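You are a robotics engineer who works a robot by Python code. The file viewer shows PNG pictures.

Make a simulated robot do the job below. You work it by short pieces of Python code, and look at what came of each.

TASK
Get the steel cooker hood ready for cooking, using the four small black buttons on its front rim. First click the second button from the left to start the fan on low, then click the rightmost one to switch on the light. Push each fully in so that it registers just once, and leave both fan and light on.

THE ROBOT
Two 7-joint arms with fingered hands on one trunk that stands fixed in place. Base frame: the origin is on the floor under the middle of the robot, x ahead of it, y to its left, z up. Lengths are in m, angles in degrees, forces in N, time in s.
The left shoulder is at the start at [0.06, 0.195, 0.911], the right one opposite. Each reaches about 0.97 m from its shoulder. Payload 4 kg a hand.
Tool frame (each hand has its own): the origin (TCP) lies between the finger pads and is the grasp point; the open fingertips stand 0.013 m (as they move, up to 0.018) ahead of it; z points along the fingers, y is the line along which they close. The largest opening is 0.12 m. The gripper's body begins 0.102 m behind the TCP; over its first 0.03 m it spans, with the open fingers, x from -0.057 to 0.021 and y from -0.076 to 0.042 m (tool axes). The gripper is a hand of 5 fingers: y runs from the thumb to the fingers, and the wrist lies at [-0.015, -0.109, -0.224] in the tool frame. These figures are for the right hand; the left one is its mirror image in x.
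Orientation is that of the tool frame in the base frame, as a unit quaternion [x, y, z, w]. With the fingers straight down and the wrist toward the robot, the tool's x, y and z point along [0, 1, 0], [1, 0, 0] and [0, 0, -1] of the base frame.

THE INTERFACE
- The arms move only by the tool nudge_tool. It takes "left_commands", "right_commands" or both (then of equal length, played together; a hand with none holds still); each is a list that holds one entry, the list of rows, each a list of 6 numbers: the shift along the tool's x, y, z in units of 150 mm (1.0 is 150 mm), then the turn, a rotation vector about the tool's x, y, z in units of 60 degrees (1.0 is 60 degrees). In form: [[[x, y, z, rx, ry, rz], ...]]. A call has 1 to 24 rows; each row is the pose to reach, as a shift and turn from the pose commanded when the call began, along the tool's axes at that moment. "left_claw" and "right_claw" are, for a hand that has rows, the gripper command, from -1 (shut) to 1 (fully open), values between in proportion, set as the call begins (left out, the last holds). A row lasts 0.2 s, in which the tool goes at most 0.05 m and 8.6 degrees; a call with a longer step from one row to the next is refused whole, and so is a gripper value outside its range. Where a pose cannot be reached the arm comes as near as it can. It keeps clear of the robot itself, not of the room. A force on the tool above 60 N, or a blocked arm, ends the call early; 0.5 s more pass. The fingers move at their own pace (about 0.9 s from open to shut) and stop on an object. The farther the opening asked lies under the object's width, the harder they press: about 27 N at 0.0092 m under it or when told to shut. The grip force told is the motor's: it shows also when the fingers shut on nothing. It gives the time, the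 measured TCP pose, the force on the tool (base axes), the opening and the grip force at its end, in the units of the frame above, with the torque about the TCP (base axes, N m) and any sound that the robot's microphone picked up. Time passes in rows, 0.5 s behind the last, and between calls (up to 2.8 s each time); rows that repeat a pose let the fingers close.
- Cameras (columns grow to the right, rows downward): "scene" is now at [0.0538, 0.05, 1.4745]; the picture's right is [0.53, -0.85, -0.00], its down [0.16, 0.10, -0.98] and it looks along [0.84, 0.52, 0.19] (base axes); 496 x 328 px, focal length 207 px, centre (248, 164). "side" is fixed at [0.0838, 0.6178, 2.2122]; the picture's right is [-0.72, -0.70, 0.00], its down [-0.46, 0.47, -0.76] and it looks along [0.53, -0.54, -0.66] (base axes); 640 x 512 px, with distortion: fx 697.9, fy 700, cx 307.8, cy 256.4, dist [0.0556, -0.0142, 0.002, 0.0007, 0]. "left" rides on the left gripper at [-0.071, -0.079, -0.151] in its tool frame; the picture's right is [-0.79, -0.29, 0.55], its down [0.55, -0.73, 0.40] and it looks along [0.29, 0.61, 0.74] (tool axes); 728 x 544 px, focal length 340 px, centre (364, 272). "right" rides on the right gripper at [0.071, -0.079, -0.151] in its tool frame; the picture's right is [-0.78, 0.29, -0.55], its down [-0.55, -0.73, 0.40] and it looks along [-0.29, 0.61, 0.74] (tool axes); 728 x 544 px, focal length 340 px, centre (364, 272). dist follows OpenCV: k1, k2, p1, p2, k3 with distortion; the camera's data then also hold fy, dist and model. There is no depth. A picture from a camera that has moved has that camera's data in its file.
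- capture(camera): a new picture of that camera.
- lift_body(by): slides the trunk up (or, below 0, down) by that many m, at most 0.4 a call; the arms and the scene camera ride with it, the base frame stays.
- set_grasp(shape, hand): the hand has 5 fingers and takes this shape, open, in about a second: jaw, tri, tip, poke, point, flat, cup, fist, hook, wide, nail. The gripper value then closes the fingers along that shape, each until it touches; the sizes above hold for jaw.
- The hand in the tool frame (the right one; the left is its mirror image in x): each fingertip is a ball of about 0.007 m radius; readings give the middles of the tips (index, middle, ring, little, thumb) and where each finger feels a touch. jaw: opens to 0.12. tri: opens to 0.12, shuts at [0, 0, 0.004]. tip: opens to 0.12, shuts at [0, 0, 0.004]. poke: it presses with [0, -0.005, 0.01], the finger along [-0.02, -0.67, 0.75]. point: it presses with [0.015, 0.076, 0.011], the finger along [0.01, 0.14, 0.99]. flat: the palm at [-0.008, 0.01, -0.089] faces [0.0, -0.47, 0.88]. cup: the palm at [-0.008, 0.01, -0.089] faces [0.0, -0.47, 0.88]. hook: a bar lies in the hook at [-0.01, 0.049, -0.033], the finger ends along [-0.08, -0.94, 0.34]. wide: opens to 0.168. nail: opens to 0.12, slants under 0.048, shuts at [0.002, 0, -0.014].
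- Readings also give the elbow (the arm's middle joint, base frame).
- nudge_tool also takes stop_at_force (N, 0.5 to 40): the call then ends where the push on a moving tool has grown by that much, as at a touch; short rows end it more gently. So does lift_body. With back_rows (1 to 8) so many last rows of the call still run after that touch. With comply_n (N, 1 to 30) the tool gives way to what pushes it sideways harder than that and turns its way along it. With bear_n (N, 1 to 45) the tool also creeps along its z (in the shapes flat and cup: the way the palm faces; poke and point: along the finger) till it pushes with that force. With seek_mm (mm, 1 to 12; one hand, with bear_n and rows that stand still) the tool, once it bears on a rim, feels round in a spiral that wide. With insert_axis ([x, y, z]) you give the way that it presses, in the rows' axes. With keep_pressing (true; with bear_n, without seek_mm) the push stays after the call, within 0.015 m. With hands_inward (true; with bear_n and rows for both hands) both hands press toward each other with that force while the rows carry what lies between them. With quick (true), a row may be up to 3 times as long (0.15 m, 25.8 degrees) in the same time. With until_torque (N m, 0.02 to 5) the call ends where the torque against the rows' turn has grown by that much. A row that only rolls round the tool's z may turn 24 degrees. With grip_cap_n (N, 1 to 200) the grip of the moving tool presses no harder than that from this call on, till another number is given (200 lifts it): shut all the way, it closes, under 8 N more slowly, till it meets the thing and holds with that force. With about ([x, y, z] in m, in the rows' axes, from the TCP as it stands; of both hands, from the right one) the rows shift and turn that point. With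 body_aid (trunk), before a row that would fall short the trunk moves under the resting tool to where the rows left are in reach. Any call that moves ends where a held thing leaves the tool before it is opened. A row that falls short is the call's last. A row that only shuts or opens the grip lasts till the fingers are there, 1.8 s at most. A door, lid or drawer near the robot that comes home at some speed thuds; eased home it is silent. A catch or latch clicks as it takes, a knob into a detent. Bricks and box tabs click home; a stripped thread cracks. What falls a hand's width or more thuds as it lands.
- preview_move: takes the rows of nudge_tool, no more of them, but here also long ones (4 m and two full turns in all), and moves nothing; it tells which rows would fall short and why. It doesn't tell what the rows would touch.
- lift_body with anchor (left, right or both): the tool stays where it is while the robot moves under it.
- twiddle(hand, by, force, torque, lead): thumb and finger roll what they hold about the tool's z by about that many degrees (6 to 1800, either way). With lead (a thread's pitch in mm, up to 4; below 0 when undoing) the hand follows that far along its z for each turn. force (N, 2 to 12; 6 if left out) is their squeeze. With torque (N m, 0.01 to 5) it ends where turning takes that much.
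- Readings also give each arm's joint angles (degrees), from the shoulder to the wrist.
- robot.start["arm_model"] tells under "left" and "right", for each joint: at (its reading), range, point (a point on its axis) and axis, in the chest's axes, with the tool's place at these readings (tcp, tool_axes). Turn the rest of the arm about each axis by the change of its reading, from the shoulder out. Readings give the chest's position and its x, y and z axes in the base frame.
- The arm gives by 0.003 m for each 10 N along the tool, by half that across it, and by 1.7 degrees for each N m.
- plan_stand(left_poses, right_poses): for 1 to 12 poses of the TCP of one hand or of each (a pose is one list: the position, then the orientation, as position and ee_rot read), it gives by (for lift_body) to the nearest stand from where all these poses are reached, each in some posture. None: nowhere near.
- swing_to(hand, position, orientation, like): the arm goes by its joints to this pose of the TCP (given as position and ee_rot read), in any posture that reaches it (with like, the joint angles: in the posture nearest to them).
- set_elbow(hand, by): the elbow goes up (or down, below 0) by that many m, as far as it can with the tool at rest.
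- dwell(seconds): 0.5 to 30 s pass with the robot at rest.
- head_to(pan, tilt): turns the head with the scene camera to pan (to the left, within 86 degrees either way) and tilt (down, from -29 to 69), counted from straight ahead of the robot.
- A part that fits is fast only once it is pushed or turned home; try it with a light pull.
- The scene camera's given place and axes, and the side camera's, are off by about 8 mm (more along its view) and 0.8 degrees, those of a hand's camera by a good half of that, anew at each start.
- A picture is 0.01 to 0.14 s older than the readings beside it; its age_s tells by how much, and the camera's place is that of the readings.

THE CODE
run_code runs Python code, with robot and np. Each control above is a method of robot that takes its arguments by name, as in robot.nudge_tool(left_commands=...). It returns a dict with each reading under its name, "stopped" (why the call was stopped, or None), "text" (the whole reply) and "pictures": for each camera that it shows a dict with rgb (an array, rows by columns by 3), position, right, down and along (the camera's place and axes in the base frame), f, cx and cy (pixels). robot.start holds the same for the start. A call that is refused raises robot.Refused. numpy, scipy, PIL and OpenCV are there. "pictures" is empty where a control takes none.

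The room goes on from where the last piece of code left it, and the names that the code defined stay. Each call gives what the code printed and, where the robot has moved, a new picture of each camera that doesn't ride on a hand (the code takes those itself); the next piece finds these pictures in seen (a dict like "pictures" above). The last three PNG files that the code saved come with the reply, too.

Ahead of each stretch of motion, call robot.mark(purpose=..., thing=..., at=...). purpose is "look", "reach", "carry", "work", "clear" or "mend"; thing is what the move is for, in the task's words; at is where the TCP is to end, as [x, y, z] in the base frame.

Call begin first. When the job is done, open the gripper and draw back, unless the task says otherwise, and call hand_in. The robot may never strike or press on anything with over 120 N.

Request:
begin()

```text
The code runs in /workdir/runs/start0.
t: 0.0
left_position: [0.5769, 0.1942, 1.2643]
left_ee_rot: [0.707, 0.707, -0.001, 0.0]
left_contact_force: [0.6, 0.1, -0.2]
left_moment: [-0.01, -0.03, -0.04]
left_finger_gap: 0.1199
left_gripper_force: 0.1
left_shape: jaw
left_fingertips: [[-0.0064, 0.0674, 0.0046], [0.011, 0.0668, 0.0045], [0.0279, 0.0673, 0.0003], [0.0426, 0.0693, -0.0182], [-0.0003, -0.0674, 0.0016]]
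left_joint angles: [-25.1, 22.4, 12.6, 38.8, -39.9, 93.6, 17.1]
left_elbow: [0.2086, 0.2263, 1.2285]
right_position: [0.578, -0.1941, 1.2373]
right_ee_rot: [0.707, 0.707, 0.0, 0.0]
right_contact_force: [0.2, 0.4, 0.2]
right_moment: [0.01, 0.0, 0.01]
right_finger_gap: 0.1198
right_gripper_force: 0.1
right_shape: jaw
right_fingertips: [[0.0062, 0.0671, 0.0048], [-0.0112, 0.0668, 0.0043], [-0.0282, 0.0674, -0.0002], [-0.0435, 0.0689, -0.0176], [0.0004, -0.0671, 0.0013]]
right_joint angles: [-24.2, 16.0, 9.3, 53.4, -36.3, 85.7, 20.3]
right_elbow: [0.1776, -0.2507, 1.2388]
trunk travel left (down, up): [-0.333, 0.257]
chest position: [0.0006, 0.0004, 0.9109]
chest axes: [[1.0, 0.0, -0.0017], [0.0, 1.0, 0.0], [0.0017, 0.0, 1.0]]
head pan, tilt: [31.7, -11.0]
at 0 s; pictures: scene, side
```

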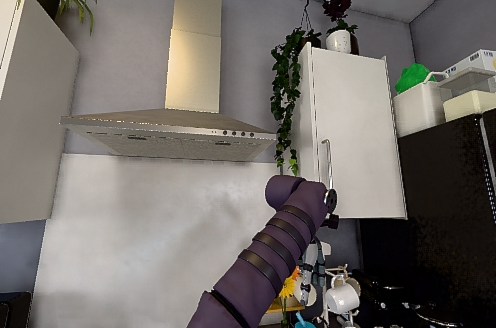

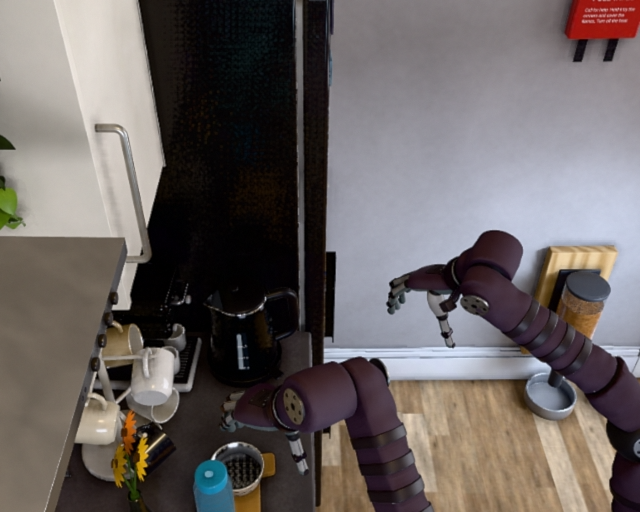

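```python
import numpy as np, cv2
from PIL import Image
s=robot.start
print(s.keys())
for k,v in s['pictures'].items():
    print(k,{a:(b if a!='rgb' else b.shape) for a,b in v.items()})
print(s['arm_model'])
sc=s['pictures']['scene']['rgb']; sd=s['pictures']['side']['rgb']
Image.fromarray(sc[100:170,190:290]).resize((1200,840),Image.BICUBIC).save('a.png')
Image.fromarray(sd[230:410,40:160]).resize((720,1080),Image.BICUBIC).save('b.png')
```

```text
dict_keys(['stopped', 'text', 't', 'left_position', 'left_ee_rot', 'left_contact_force', 'left_moment', 'left_finger_gap', 'left_gripper_force', 'left_shape', 'left_fingertips', 'left_joint angles', 'left_elbow', 'right_position', 'right_ee_rot', 'right_contact_force', 'right_moment', 'right_finger_gap', 'right_gripper_force', 'right_shape', 'right_fingertips', 'right_joint angles', 'right_elbow', 'trunk travel left (down, up)', 'chest position', 'chest axes', 'head pan, tilt', 'pictures', 'arm_model'])
scene {'position': array([0.0538, 0.05  , 1.4745]), 'right': array([ 0.525 , -0.8511, -0.0009]), 'down': array([ 0.161 ,  0.1004, -0.9818]), 'along': array([0.8357, 0.5153, 0.1898]), 'f': 207.3, 'cx': 248.0, 'cy': 164.0, 'age_s': 0.031, 'rgb': (328, 496, 3)}
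right {'position': array([ 0.4984, -0.1235,  1.387 ]), 'right': array([ 0.2911, -0.7847,  0.5473]), 'down': array([-0.7352, -0.5496, -0.3969]), 'along': array([ 0.6122, -0.2868, -0.7369]), 'f': 340.1, 'cx': 364.0, 'cy': 272.0, 'age_s': 0.017, 'rgb': (544, 728, 3)}
left {'position': array([0.4989, 0.124 , 1.416 ]), 'right': array([-0.291 , -0.7851, -0.5466]), 'down': array([-0.7356,  0.5489, -0.3968]), 'along': array([ 0.6117,  0.2867, -0.7373]), 'f': 340.1, 'cx': 364.0, 'cy': 272.0, 'age_s': 0.025, 'rgb': (544, 728, 3)}
side {'position': array([0.0838, 0.6178, 2.2122]), 'right': array([-0.7176, -0.6964,  0.    ]), 'down': array([-0.4564,  0.4703, -0.7553]), 'along': array([ 0.526 , -0.542 , -0.6554]), 'f': 697.9, 'cx': 307.8, 'cy': 256.4, 'fy': 700.0, 'dist': array([ 0.0556, -0.0142,  0.002 ,  0.0007,  0.    ]), 'model': 'radial', 'age_s': 0.078, 'rgb': (512, 640, 3)}
{'left': {'at': [-25.08, 22.39, 12.59, 38.83, -39.89, 93.64, 17.08], 'range': [[-129.0, 129.0], [-84.0, 118.0], [-147.0, 147.0], [2.0, 147.0], [-164.0, 164.0], [-115.0, 115.0], [-172.0, 172.0]], 'point': [[0.0587, 0.1377, -0.1557], [0.0584, 0.1947, 0.0004], [0.0947, 0.2122, 0.0981], [0.2067, 0.2276, 0.3205], [0.2753, 0.2181, 0.4176], [0.4642, 0.2097, 0.5798], [0.5065, 0.2097, 0.524]], 'axis': [[-0.0016, 0.3429, 0.9394], [0.4244, 0.8508, -0.3099], [-0.3434, -0.1654, -0.9245], [0.5969, 0.7216, -0.3508], [-0.7222, 0.2927, -0.6267], [0.2339, 0.956, 0.177], [-0.6038, 0.0001, 0.7971]], 'slides': [False, False, False, False, False, False, False], 'tcp': [0.5734, 0.1947, 0.3564], 'tool_axes': [[-0.0002, 1.0, -0.0003], [1.0, 0.0002, 0.0025], [0.0025, -0.0003, -1.0]]}, 'right': {'at': [-24.16, 16.03, 9.26, 53.42, -36.33, 85.65, 20.28], 'range': [[-129.0, 129.0], [-84.0, 118.0], [-147.0, 147.0], [2.0, 147.0], [-164.0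, 164.0], [-115.0, 115.0], [-172.0, 172.0]], 'point': [[0.0587, -0.1376, -0.1557], [0.0584, -0.1946, 0.0004], [0.0849, -0.2182, 0.1], [0.1767, -0.2508, 0.3296], [0.2559, -0.2319, 0.4168], [0.4642, -0.2096, 0.5516], [0.5065, -0.2096, 0.4958]], 'axis': [[0.0016, 0.3429, -0.9394], [-0.4098, 0.8571, 0.3121], [0.2503, -0.2234, 0.9421], [-0.5457, 0.7712, 0.3279], [0.7914, 0.3456, 0.5043], [-0.2764, 0.938, -0.2092], [0.6037, 0.0001, -0.7972]], 'slides': [False, False, False, False, False, False, False], 'tcp': [0.5734, -0.1946, 0.3282], 'tool_axes': [[-0.0001, 1.0, 0.0001], [1.0, 0.0001, 0.0024], [0.0024, 0.0001, -1.0]]}}
at 0 s; pictures: a.png, b.png
```

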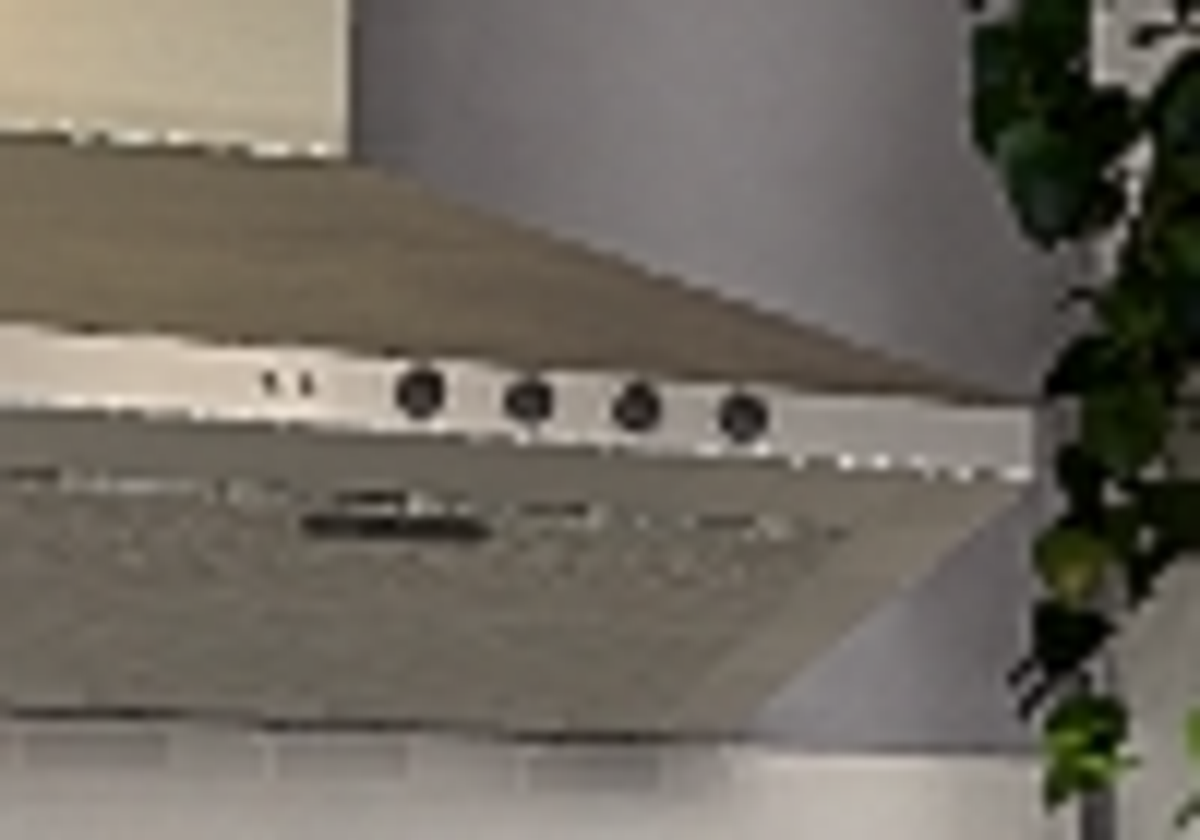

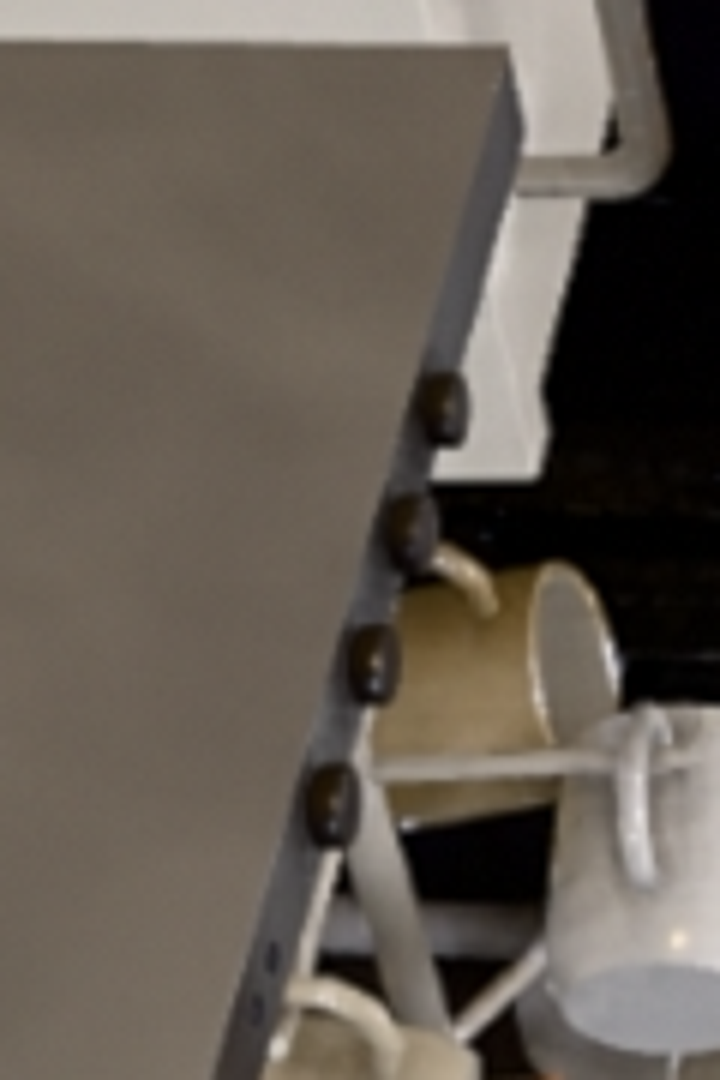

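```python
from scipy.spatial.transform import Rotation as Rot
def ray(c,u,v):
    if 'dist' in c:
        K=np.array([[c['f'],0,c['cx']],[0,c['fy'],c['cy']],[0,0,1.]])
        p=cv2.undistortPoints(np.array([[[u,v]]],float),K,np.array(c['dist'],float))[0,0]
    else: p=[(u-c['cx'])/c['f'],(v-c['cy'])/c['f']]
    d=p[0]*np.array(c['right'])+p[1]*np.array(c['down'])+np.array(c['along'])
    return np.array(c['position']),d/np.linalg.norm(d)
def tri(rs):
    A=np.zeros((3,3));b=np.zeros(3)
    for o,d in rs:
        M=np.eye(3)-np.outer(d,d);A+=M;b+=M@o
    p=np.linalg.solve(A,b)
    return p,[np.linalg.norm((np.eye(3)-np.outer(d,d))@(p-o)) for o,d in rs]
def proj(c,p):
    q=np.array(p)-c['position']; z=q@c['along']
    return np.array([c['cx']+c['f']*(q@c['right'])/z, c['cy']+c.get('fy',c['f'])*(q@c['down'])/z])
S0=s['pictures']['scene'];D0=s['pictures']['side']
a=[(421,393),(530,401),(637,408),(744,417),(1033,402),(1033,476),(270,381),(307,384)]
b=[(337,805),(378,665),(415,533),(447,409),(508,45),(524,135),(257,1008),(272,958)]
P=[]
for (x,y),(u,v) in zip(a,b):
    p,e=tri([ray(S0,190+x/12,100+y/12),ray(D0,40+u/6,230+v/6)])
    P.append(p);print(p.round(4),np.round(e,4))
P=np.array(P)
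print(np.diff(P[:4],axis=0))
Image.fromarray(sc).resize((1488,984),Image.BICUBIC).save('a.png')
Image.fromarray(s['pictures']['left']['rgb']).save('b.png')
Image.fromarray(s['pictures']['right']['rgb']).save('c.png')
```

```text
[0.5413 0.4384 1.6916] [0.0038 0.0038]
[0.5616 0.4175 1.6918] [0.0033 0.0033]
[0.582  0.3967 1.6923] [0.0029 0.0029]
[0.6033 0.376  1.6924] [0.0026 0.0026]
[0.6653 0.3182 1.7049] [0.0017 0.0017]
[0.665  0.3189 1.6833] [0.002 0.002]
[0.5156 0.4687 1.6925] [0.0047 0.0047]
[0.5223 0.4619 1.6924] [0.0046 0.0046]
[[ 2.03178294e-02 -2.09038691e-02  2.04962384e-04]
 [ 2.04374611e-02 -2.07683539e-02  5.00387258e-04]
 [ 2.13100813e-02 -2.07511078e-02  9.37006040e-05]]
at 0 s; pictures: a.png, b.png, c.png
```

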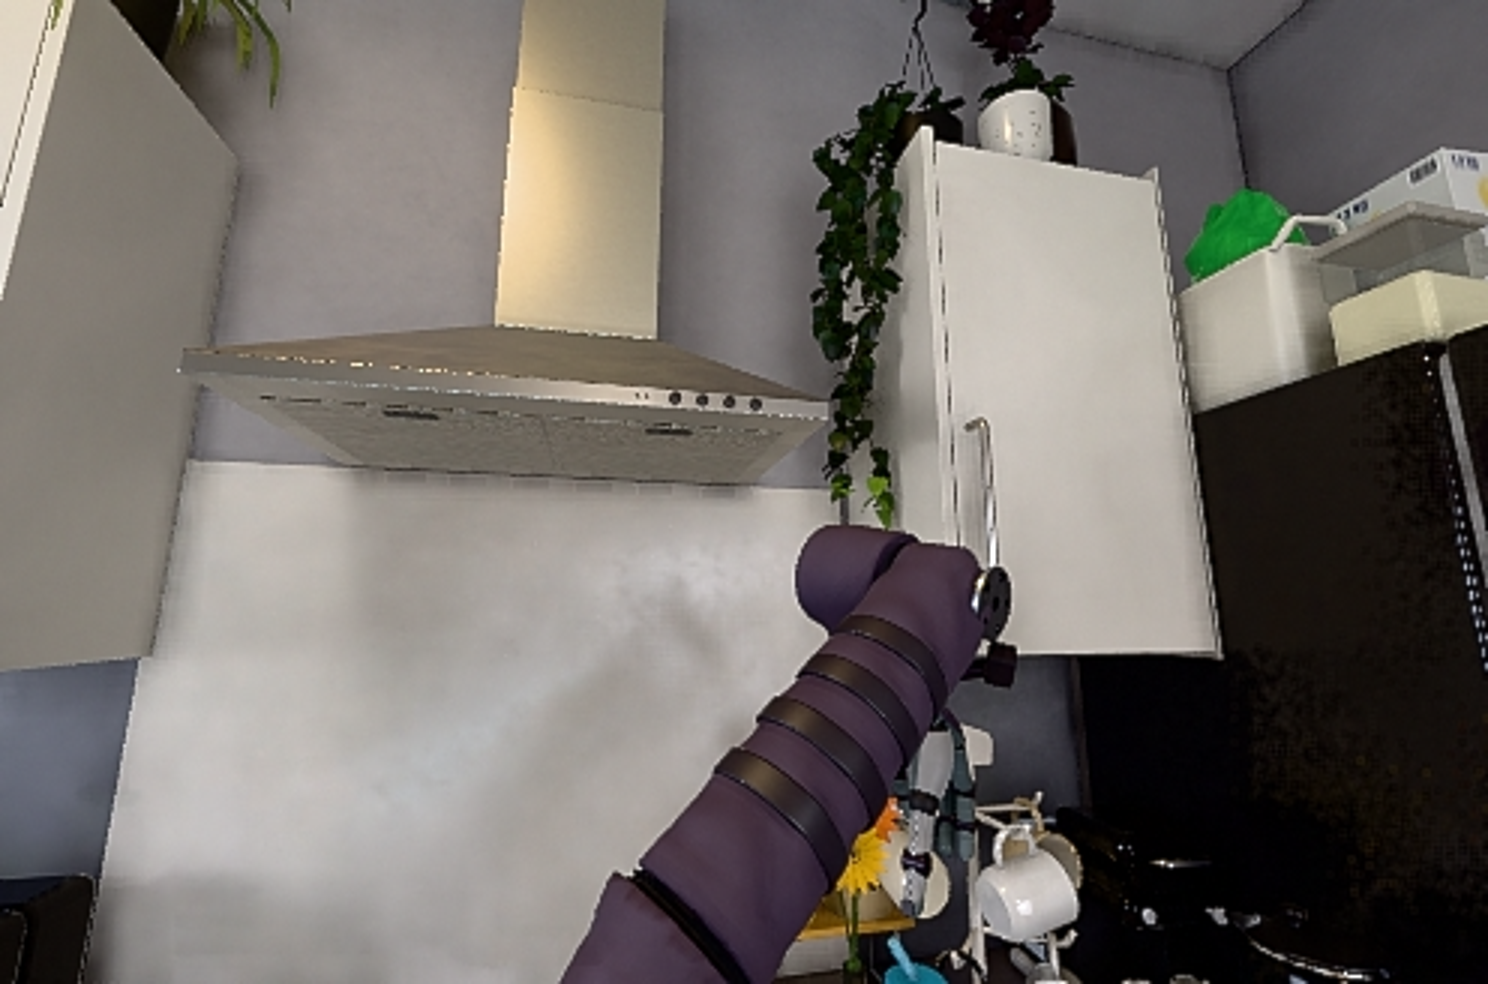

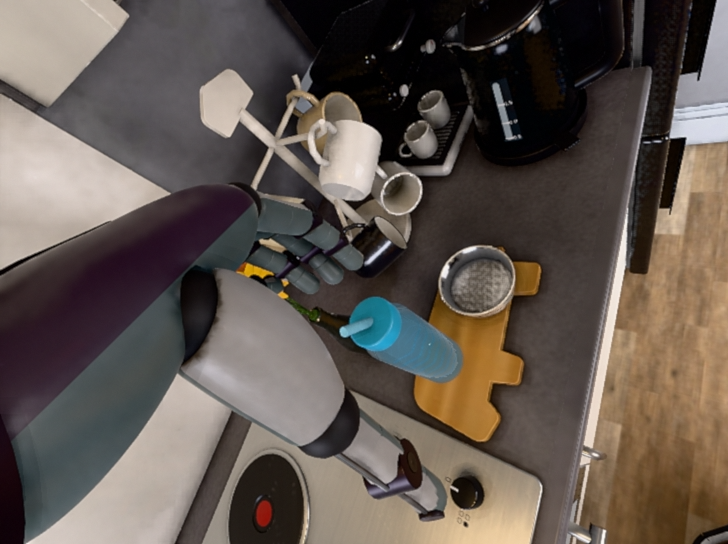

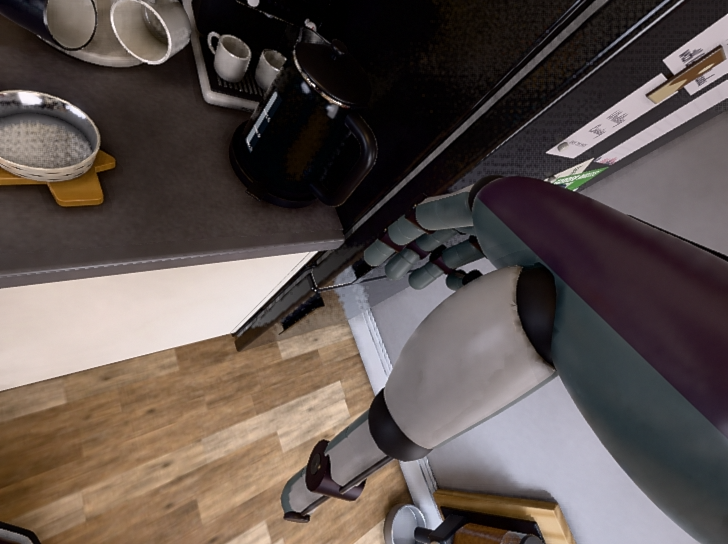

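```python
def hitz(c,u,v,z):
    o,d=ray(c,u,v);return o+d*(z-o[2])/d[2]
Lc=hitz(S0,184/3,349/3,1.705);Rc=hitz(S0,190+1033/12,100+402/12,1.705);print(Lc,Rc,np.linalg.norm(Lc-Rc),np.degrees(np.arctan2(*(Rc-Lc)[[1,0]])))
A=hitz(D0,40+508/6,230+45/6,1.705);B=hitz(D0,50,510,1.705);print(A,B,np.degrees(np.arctan2(*(A-B)[[1,0]])))
print('flower',tri([ray(S0,885/3,820/3),ray(D0,129,430)]))
print('handle',tri([ray(S0,968/3,428/3),ray(D0,97,128)]))
n=np.array([1,1,0])/2**.5
tipL=np.array([-0.015,0.076,0.011]); fdir=np.array([-0.01,0.14,0.99]);fdir/=np.linalg.norm(fdir)
def Rpoint(n,up_deg=0,roll=0):
    z=np.array([0,0,1.]);f=n*np.cos(np.radians(up_deg))+z*np.sin(np.radians(up_deg))
    u=z-f*(z@f);u/=np.linalg.norm(u)
    W=np.c_[np.cross(u,f),u,f]
    yt=np.array([0,1.,0]);yt-=fdir*(yt@fdir);yt/=np.linalg.norm(yt)
    T=np.c_[np.cross(yt,fdir),yt,fdir]
    return Rot.from_rotvec(f*np.radians(roll))*Rot.from_matrix(W@T.T)
def rows_to(p0,R0,poses):
    return [list(R0.inv().apply(p-p0)/0.15)+list((R0.inv()*R).as_rotvec(degrees=True)/60) for p,R in poses]
p0=np.array(s['left_position']);R0=Rot.from_quat(s['left_ee_rot'])
for up in (0,8):
  R1=Rpoint(n,up)
  tg=[P[1]-0.08*n,P[1]+0.005*n,P[3]-0.03*n,P[3]+0.005*n]
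  poses=[(t-R1.apply(tipL),R1) for t in tg]
  print(R1.as_matrix().round(3),poses[0][0])
  print(robot.plan_stand(left_poses=[list(p)+list(R.as_quat()) for p,R in poses])['text'])
  print(robot.preview_move(left_commands=[rows_to(p0,R0,poses)])['text'])
```

```text
[0.23423731 0.74676076 1.705     ] [0.66303156 0.31574996 1.705     ] 0.6079760033762368 -45.14770641105674
[0.66376284 0.32021572 1.705     ] [0.42641363 0.55167625 1.705     ] -44.28035110629989
flower (array([0.7815459 , 0.32104956, 1.23856922]), [np.float64(0.0093729608169357), np.float64(0.009372960816935906)])
handle (array([0.88079714, 0.21304791, 1.7125584 ]), [np.float64(0.0003807095848394831), np.float64(0.0003807095848394567)])
[[-0.714  0.099  0.693]
 [ 0.7    0.099  0.707]
 [ 0.001  0.99  -0.14 ]] [0.47914314 0.35613577 1.618109  ]
by: 0.2
every row is in reach
left fingertips at the last pose, as now bent (base frame): [[0.594, 0.381, 1.686], [0.582, 0.393, 1.686], [0.567, 0.401, 1.687], [0.543, 0.399, 1.691], [0.575, 0.37, 1.553]]
[[-0.714  0.001  0.7  ]
 [ 0.7    0.001  0.714]
 [ 0.     1.    -0.001]] [0.48654421 0.36353684 1.61580857]
by: 0.2
every row is in reach
left fingertips at the last pose, as now bent (base frame): [[0.595, 0.381, 1.685], [0.583, 0.393, 1.685], [0.567, 0.402, 1.686], [0.544, 0.399, 1.687], [0.589, 0.384, 1.551]]
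at 0 s; pictures: scene, side
```

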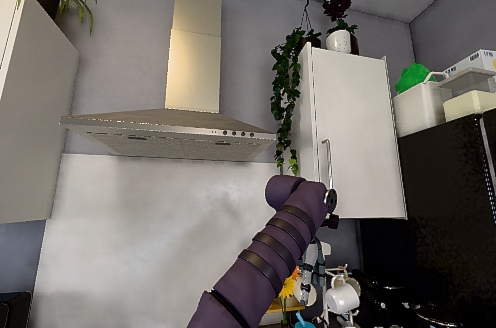

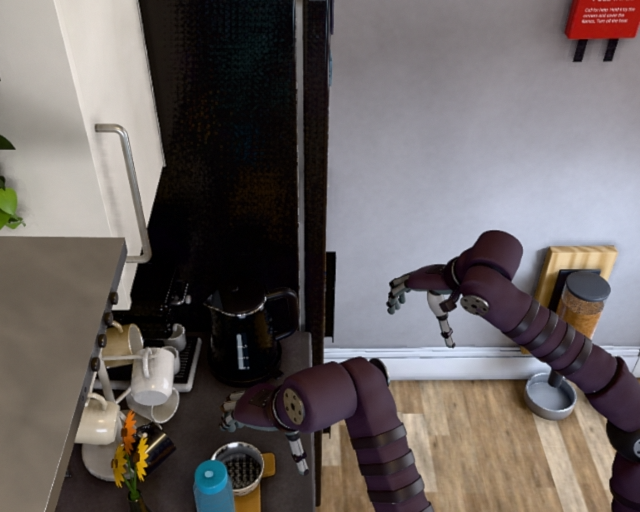

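```python
def pose(r): return np.array(r['left_position']),Rot.from_quat(r['left_ee_rot'])
def path(p0,R0,p1,R1,N):
    out=[];rv=(R0.inv()*R1).as_rotvec()
    for i in range(1,N+1):
        t=i/N;w=0.35*t+0.65*(3*t*t-2*t**3)
        out.append((p0+(p1-p0)*w,R0*Rot.from_rotvec(rv*w)))
    return out
R1=Rpoint(n,0)
p1=P[1]-0.07*n-R1.apply(tipL)
robot.mark(purpose='reach',thing='second button from the left on the cooker hood',at=[float(x) for x in p1])
r=robot.set_grasp(shape='point',hand='left');print(r['left_fingertips'],r['stopped'])
r=robot.lift_body(by=0.2);print(r['text'])
p0,R0=pose(r)
rows=rows_to(p0,R0,path(p0,R0,p1,R1,16))
pv=robot.preview_move(left_commands=[rows]);print(pv['text'])
if 'every row is in reach' in pv['text']:
    r=robot.nudge_tool(left_commands=[rows]);print(r['text'])
    c1=robot.capture(camera='left')['pictures']['left']
    Image.fromarray(c1['rgb']).save('a.png')
```

```text
[[-0.0154, 0.0787, 0.0031], [0.0087, -0.0111, -0.0663], [0.0235, -0.0131, -0.0727], [0.0369, -0.0138, -0.0741], [-0.0199, 0.0485, -0.0308]] None
t: 4.6
left_position: [0.5777, 0.1942, 1.4634]
left_ee_rot: [0.707, 0.707, -0.001, 0.0]
left_contact_force: [-0.7, -0.6, -0.9]
left_moment: [-0.02, -0.02, 0.0]
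left_finger_gap: 0.1141
left_gripper_force: 0.0
left_shape: point
left_fingertips: [[-0.0145, 0.0751, 0.0036], [0.0101, -0.0108, -0.0687], [0.023, -0.0123, -0.0762], [0.0361, -0.0113, -0.0794], [-0.0207, 0.0469, -0.0309]]
left_joint angles: [-25.1, 22.6, 12.8, 38.5, -40.0, 93.9, 17.1]
left_elbow: [0.2087, 0.2286, 1.4314]
right_position: [0.5775, -0.1954, 1.4347]
right_ee_rot: [0.707, 0.707, 0.0, 0.0]
right_contact_force: [-1.3, -0.7, 0.9]
right_moment: [0.01, -0.03, -0.03]
right_finger_gap: 0.1199
right_gripper_force: 0.1
right_shape: jaw
right_fingertips: [[0.0062, 0.0671, 0.0048], [-0.0112, 0.0668, 0.0043], [-0.0282, 0.0674, -0.0002], [-0.0435, 0.0689, -0.0176], [0.0004, -0.0671, 0.0013]]
right_joint angles: [-24.1, 16.1, 9.5, 53.2, -36.4, 85.9, 20.3]
right_elbow: [0.1813, -0.2513, 1.4416]
trunk travel left (down, up): [-0.533, 0.057]
chest position: [0.0025, -0.0008, 1.1097]
chest axes: [[1.0, 0.0, -0.0019], [0.0, 1.0, 0.0001], [0.0019, -0.0001, 1.0]]
head pan, tilt: [31.7, -11.0]
every row is in reach
left fingertips at the last pose, as now bent (base frame): [[0.505, 0.363, 1.694], [0.429, 0.321, 1.619], [0.415, 0.325, 1.617], [0.403, 0.332, 1.619], [0.482, 0.332, 1.67]]
t: 8.9
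left_position: [0.485, 0.3642, 1.6197]
left_ee_rot: [0.287, 0.699, 0.609, 0.244]
left_contact_force: [-0.1, 0.9, 0.2]
left_moment: [-0.05, 0.04, 0.03]
left_finger_gap: 0.1141
left_gripper_force: 0.0
left_shape: point
left_fingertips: [[-0.0145, 0.0751, 0.0036], [0.0101, -0.0108, -0.0687], [0.023, -0.0123, -0.0762], [0.0361, -0.0113, -0.0794], [-0.0207, 0.0469, -0.0309]]
left_joint angles: [-16.9, -18.9, 1.9, 111.1, -138.5, 65.0, 99.1]
left_elbow: [-0.0128, 0.3337, 1.4282]
right_position: [0.5778, -0.1937, 1.4366]
right_ee_rot: [0.707, 0.707, 0.0, 0.0]
right_contact_force: [0.0, 0.6, 1.0]
right_moment: [0.0, -0.02, -0.02]
right_finger_gap: 0.1199
right_gripper_force: 0.1
right_shape: jaw
right_fingertips: [[0.0062, 0.0671, 0.0048], [-0.0112, 0.0668, 0.0043], [-0.0282, 0.0674, -0.0002], [-0.0435, 0.0689, -0.0176], [0.0004, -0.0671, 0.0013]]
right_joint angles: [-24.1, 16.3, 9.5, 52.9, -36.4, 86.0, 20.2]
right_elbow: [0.1817, -0.2502, 1.4363]
left joints allow a turn about the tool's z of: [50.0, -100.0]
trunk travel left (down, up): [-0.533, 0.057]
chest position: [0.0011, 0.0005, 1.1099]
chest axes: [[1.0, 0.0, -0.001], [0.0, 1.0, -0.0003], [0.001, 0.0003, 1.0]]
head pan, tilt: [31.7, -11.0]
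at 9 s; pictures: scene, side, a.png
```

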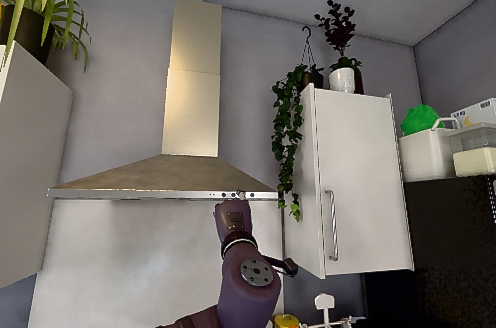

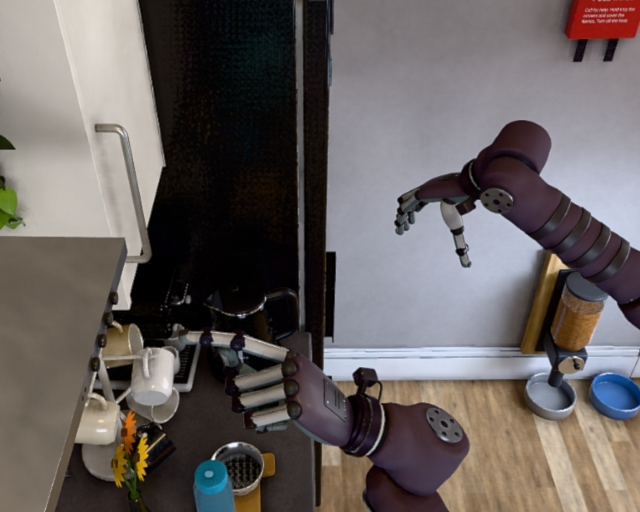

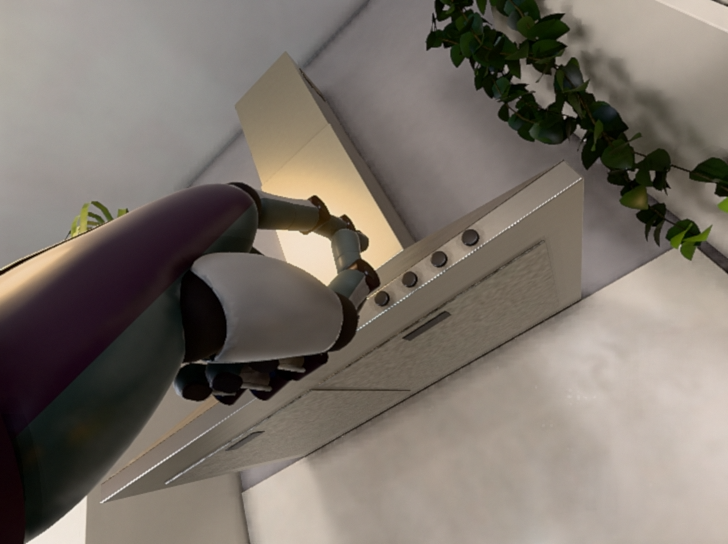

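```python
r1=r;S1=seen['scene'];D1=seen['side']
pa,Ra=pose(r1);tipc=np.array(r1['left_fingertips'][0]);tw=pa+Ra.apply(tipc);print(tw)
def projd(c,p):
    if 'dist' not in c: return proj(c,p)
    q=np.array(p)-c['position'];q=np.array([q@c['right'],q@c['down'],q@c['along']])
    K=np.array([[c['f'],0,c['cx']],[0,c['fy'],c['cy']],[0,0,1.]])
    return cv2.projectPoints(q[None],np.zeros(3),np.zeros(3),K,np.array(c['dist'],float))[0].ravel()
def crop(c,x0,y0,x1,y1,k,name,pts=(),gain=1.0):
    im=np.array(Image.fromarray(c['rgb'][y0:y1,x0:x1]).resize(((x1-x0)*k,(y1-y0)*k),Image.BICUBIC))
    im=(255*(im/255.)**gain).astype(np.uint8)
    for p in pts:
        u=(projd(c,p)-[x0,y0])*k
        cv2.drawMarker(im,(int(u[0]),int(u[1])),(255,0,0),cv2.MARKER_CROSS,10,1)
    Image.fromarray(im).save(name)
pts=list(P[:4])+[tw,pa+Ra.apply(r1['left_fingertips'][4])]
crop(c1,320,195,500,330,7,'a.png',pts,0.7)
crop(D1,80,280,260,400,7,'b.png',pts,0.7)
crop(S1,200,175,285,225,14,'c.png',pts,0.8)
for c in (c1,D1,S1): print([projd(c,p).round(1) for p in pts])
print({k:v for k,v in c1.items() if k!='rgb'},{k:v for k,v in S1.items() if k!='rgb'})
```

```text
[0.50567558 0.36376034 1.69342616]
[array([380.8, 293.9]), array([407.8, 274.9]), array([436.4, 254.5]), array([467.9, 233.1]), array([357.4, 241.7]), array([345. , 240.9])]
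[array([ 97.6, 360.3]), array([104.3, 337.7]), array([110.3, 316.2]), array([115.6, 295.9]), array([182. , 336.5]), array([222.5, 346.7])]
[array([223., 198.]), array([232.8, 198. ]), array([242.4, 197.9]), array([251.9, 197.9]), array([237. , 196.5]), array([242.4, 205.6])]
{'position': array([0.4228, 0.1993, 1.5623]), 'right': array([ 0.9093, -0.1889, -0.3709]), 'down': array([-0.1937,  0.5966, -0.7788]), 'along': array([0.3684, 0.78  , 0.5059]), 'f': 340.1, 'cx': 364.0, 'cy': 272.0, 'age_s': 0.029} {'position': array([0.0529, 0.0506, 1.6737]), 'right': array([ 5.250e-01, -8.511e-01, -3.000e-04]), 'down': array([ 0.1618,  0.1001, -0.9817]), 'along': array([0.8356, 0.5154, 0.1902]), 'f': 207.3, 'cx': 248.0, 'cy': 164.0, 'age_s': 0.035}
at 9 s; pictures: a.png, b.png, c.png
```

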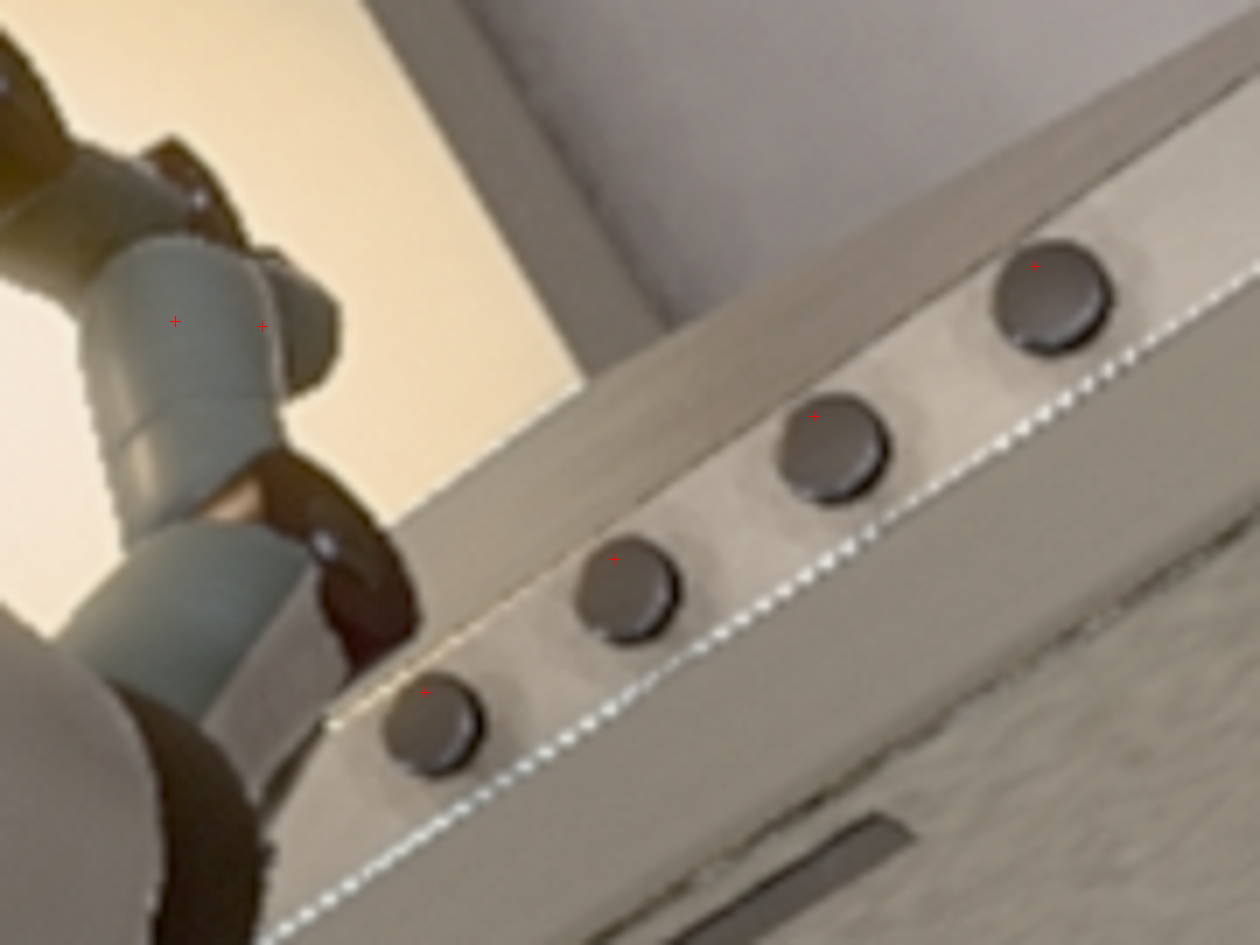

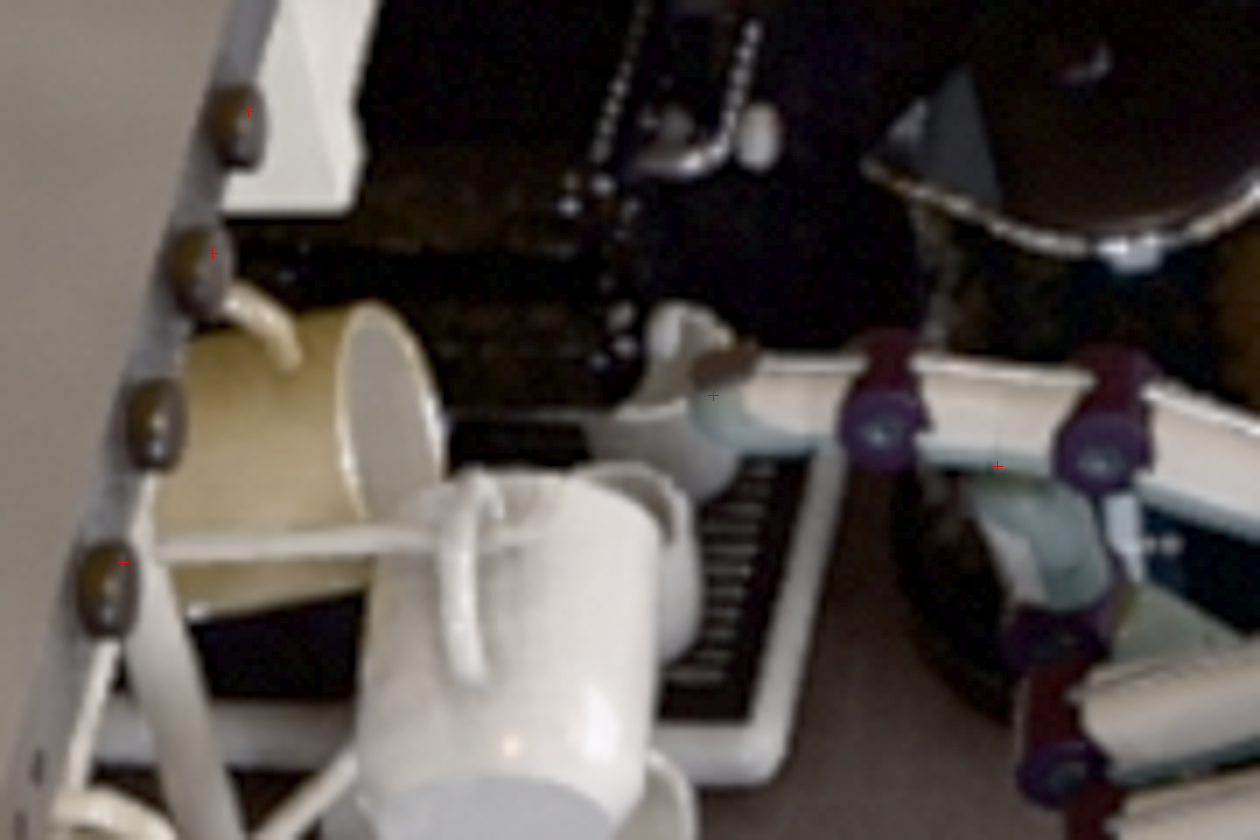

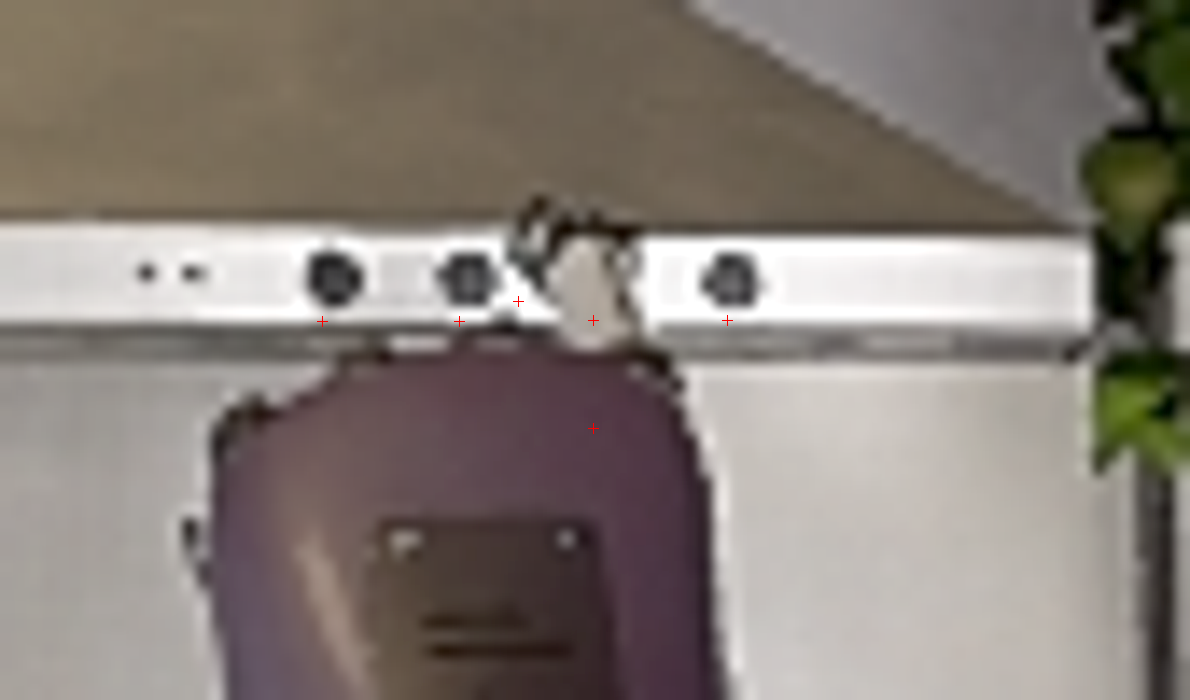

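```python
from scipy.optimize import least_squares
def adj(c,e,local=True):
    M=np.c_[c['right'],c['down'],c['along']]
    M2=M@Rot.from_rotvec(e[3:]).as_matrix()
    d=dict(c);d['position']=np.array(c['position'])+M@e[:3];d['right'],d['down'],d['along']=M2.T
    return d
obs=[]
def add(c,ci,x0,y0,k,items,sig):
    for key,(x,y) in items.items():
        obs.append((c,ci,key if isinstance(key,int) else np.array(key),np.array([x0+x/k,y0+y/k]),sig if isinstance(key,int) else max(sig*2,0.8)))
add(c1,0,320,195,7,{0:(430,721),1:(624,587),2:(830,446),3:(1049,294),tuple(tw):(272,324)},0.4)
add(D1,1,80,280,7,{0:(118,592),1:(165,427),2:(210,274),3:(247,127),tuple(tw):(735,402)},0.5)
add(S1,2,200,175,14,{0:(333,279),1:(467,279),3:(731,281),tuple(tw):(545,245)},0.3)
add(S0,2,190,100,12,{0:(421,392),1:(530,400),2:(637,407),3:(744,416)},0.3)
def btn(x,i):
    t=np.array([np.cos(x[3]),np.sin(x[3]),0]);return x[:3]+t*x[4]*(i-1)
def res(x):
    E=x[5:].reshape(3,6);o=[]
    for c,ci,key,uv,sg in obs:
        p=btn(x,key) if isinstance(key,int) else key
        o+=list((projd(adj(c,E[ci]),p)-uv)/sg)
    for ci,k in enumerate((0.55,1,1)):
        o+=list(E[ci,:3]/(k*np.array([.005,.005,.008])))+list(E[ci,3:]/(k*np.radians(.5)))
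    o.append((x[3]-np.radians(-44.8))/np.radians(.7))
    return np.array(o)
x0=np.r_[P[1],np.radians(-45),0.0293,np.zeros(18)]
f=least_squares(res,x0,x_scale=0.01);X=f.x
C=np.linalg.inv(f.jac.T@f.jac)
print(X[:3].round(4),np.degrees(X[3]),X[4],np.sqrt(np.diag(C))[:5].round(4));print(X[5:].reshape(3,6).round(4));print(f.fun.round(1))
print([btn(X,i).round(4) for i in range(4)])
t=np.array([np.cos(X[3]),np.sin(X[3]),0]);n=np.array([-t[1],t[0],0])
d=btn(X,1)-tw;print('n,t,z offset',d@n,d@t,d[2])
```

```text
[0.5625 0.422  1.6904] -45.10352910299708 0.030023186588327103 [0.0008 0.001  0.0009 0.007  0.0002]
[[-0.0008  0.0004 -0.0002  0.0012 -0.0007  0.0026]
 [-0.0018 -0.0015  0.0015 -0.0017 -0.0025  0.    ]
 [-0.0016  0.0039 -0.0193 -0.0053 -0.0037 -0.0034]]
[-0.3 -0.4 -0.1 -0.1  0.  -0.1  0.3  0.4 -0.1  0.2 -0.  -0.3 -0.1 -0.
 -0.5 -0.2  0.5  0.7  0.3 -0.4 -0.1 -0.1  0.4  0.3  0.3  0.6 -0.4  0.4
 -0.5 -0.5 -0.1 -0.3  0.2  0.1 -0.1 -0.1 -0.3  0.2 -0.   0.3 -0.2  0.5
 -0.4 -0.3  0.2 -0.2 -0.3  0.  -0.3  0.8 -2.4 -0.6 -0.4 -0.4 -0.4]
[array([0.5413, 0.4432, 1.6904]), array([0.5625, 0.422 , 1.6904]), array([0.5837, 0.4007, 1.6904]), array([0.6049, 0.3794, 1.6904])]
n,t,z offset 0.08131727590184158 -0.0011268871957502958 -0.0030393839816407198
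at 9 s; pictures: none, as the robot has not moved
```

```python
B=[btn(X,i) for i in range(4)]
def tcp_for(tipcentre): return tipcentre-R1.apply(tipc)
p2=tcp_for(B[1]-n*(0.007+0.008))
robot.mark(purpose='reach',thing='second button from the left on the cooker hood',at=[float(x) for x in p2])
rows=rows_to(p1,R1,path(p1,R1,p2,R1,6))
r=robot.nudge_tool(left_commands=[rows],);print(r['text'])
r2=r;pa,Ra=pose(r);tw2=pa+Ra.apply(r['left_fingertips'][0]);d=B[1]-tw2;print(p2,d@n,d@t,d[2])
c2=robot.capture(camera='left')['pictures']['left'];D2=robot.capture(camera='side')['pictures']['side'];S2=robot.capture(camera='scene')['pictures']['scene']
E=X[5:].reshape(3,6)
pts=B+[tw2]
crop(adj(c2,E[0]),300,140,500,300,6,'a.png',pts,0.7)
crop(adj(D2,E[1]),80,280,200,380,10,'b.png',pts,0.7)
crop(adj(S2,E[2]),200,175,285,225,14,'c.png',pts,0.8)
```

```text
t: 10.6
left_position: [0.5316, 0.4118, 1.6199]
left_ee_rot: [0.288, 0.698, 0.608, 0.246]
left_contact_force: [-0.6, 0.1, -0.9]
left_moment: [0.02, 0.0, 0.05]
left_finger_gap: 0.1141
left_gripper_force: 0.1
left_shape: point
left_fingertips: [[-0.0145, 0.0751, 0.0036], [0.0101, -0.0108, -0.0687], [0.023, -0.0123, -0.0762], [0.0361, -0.0113, -0.0794], [-0.0207, 0.0469, -0.0309]]
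left_joint angles: [-14.3, -14.3, -4.7, 104.3, -143.5, 57.7, 105.3]
left_elbow: [0.0122, 0.3289, 1.4324]
right_position: [0.5776, -0.1937, 1.4367]
right_ee_rot: [0.707, 0.707, 0.0, 0.0]
right_contact_force: [0.3, -0.3, 0.3]
right_moment: [0.0, -0.01, 0.01]
right_finger_gap: 0.1199
right_gripper_force: 0.1
right_shape: jaw
right_fingertips: [[0.0062, 0.0671, 0.0048], [-0.0112, 0.0668, 0.0043], [-0.0282, 0.0674, -0.0002], [-0.0435, 0.0689, -0.0176], [0.0004, -0.0671, 0.0013]]
right_joint angles: [-24.1, 16.3, 9.5, 52.9, -36.4, 86.0, 20.2]
right_elbow: [0.1791, -0.2499, 1.4385]
left joints allow a turn about the tool's z of: [60.0, -110.0]
trunk travel left (down, up): [-0.533, 0.057]
chest position: [0.0012, 0.0006, 1.1099]
chest axes: [[1.0, 0.0, -0.0011], [0.0, 1.0, -0.0003], [0.0011, 0.0003, 1.0]]
head pan, tilt: [31.7, -11.0]
[0.53157325 0.41153582 1.61655108] 0.014816177199763506 -0.0002478577284803062 -0.0032705073785270766
at 11 s; pictures: scene, side, a.png, b.png, c.png
```

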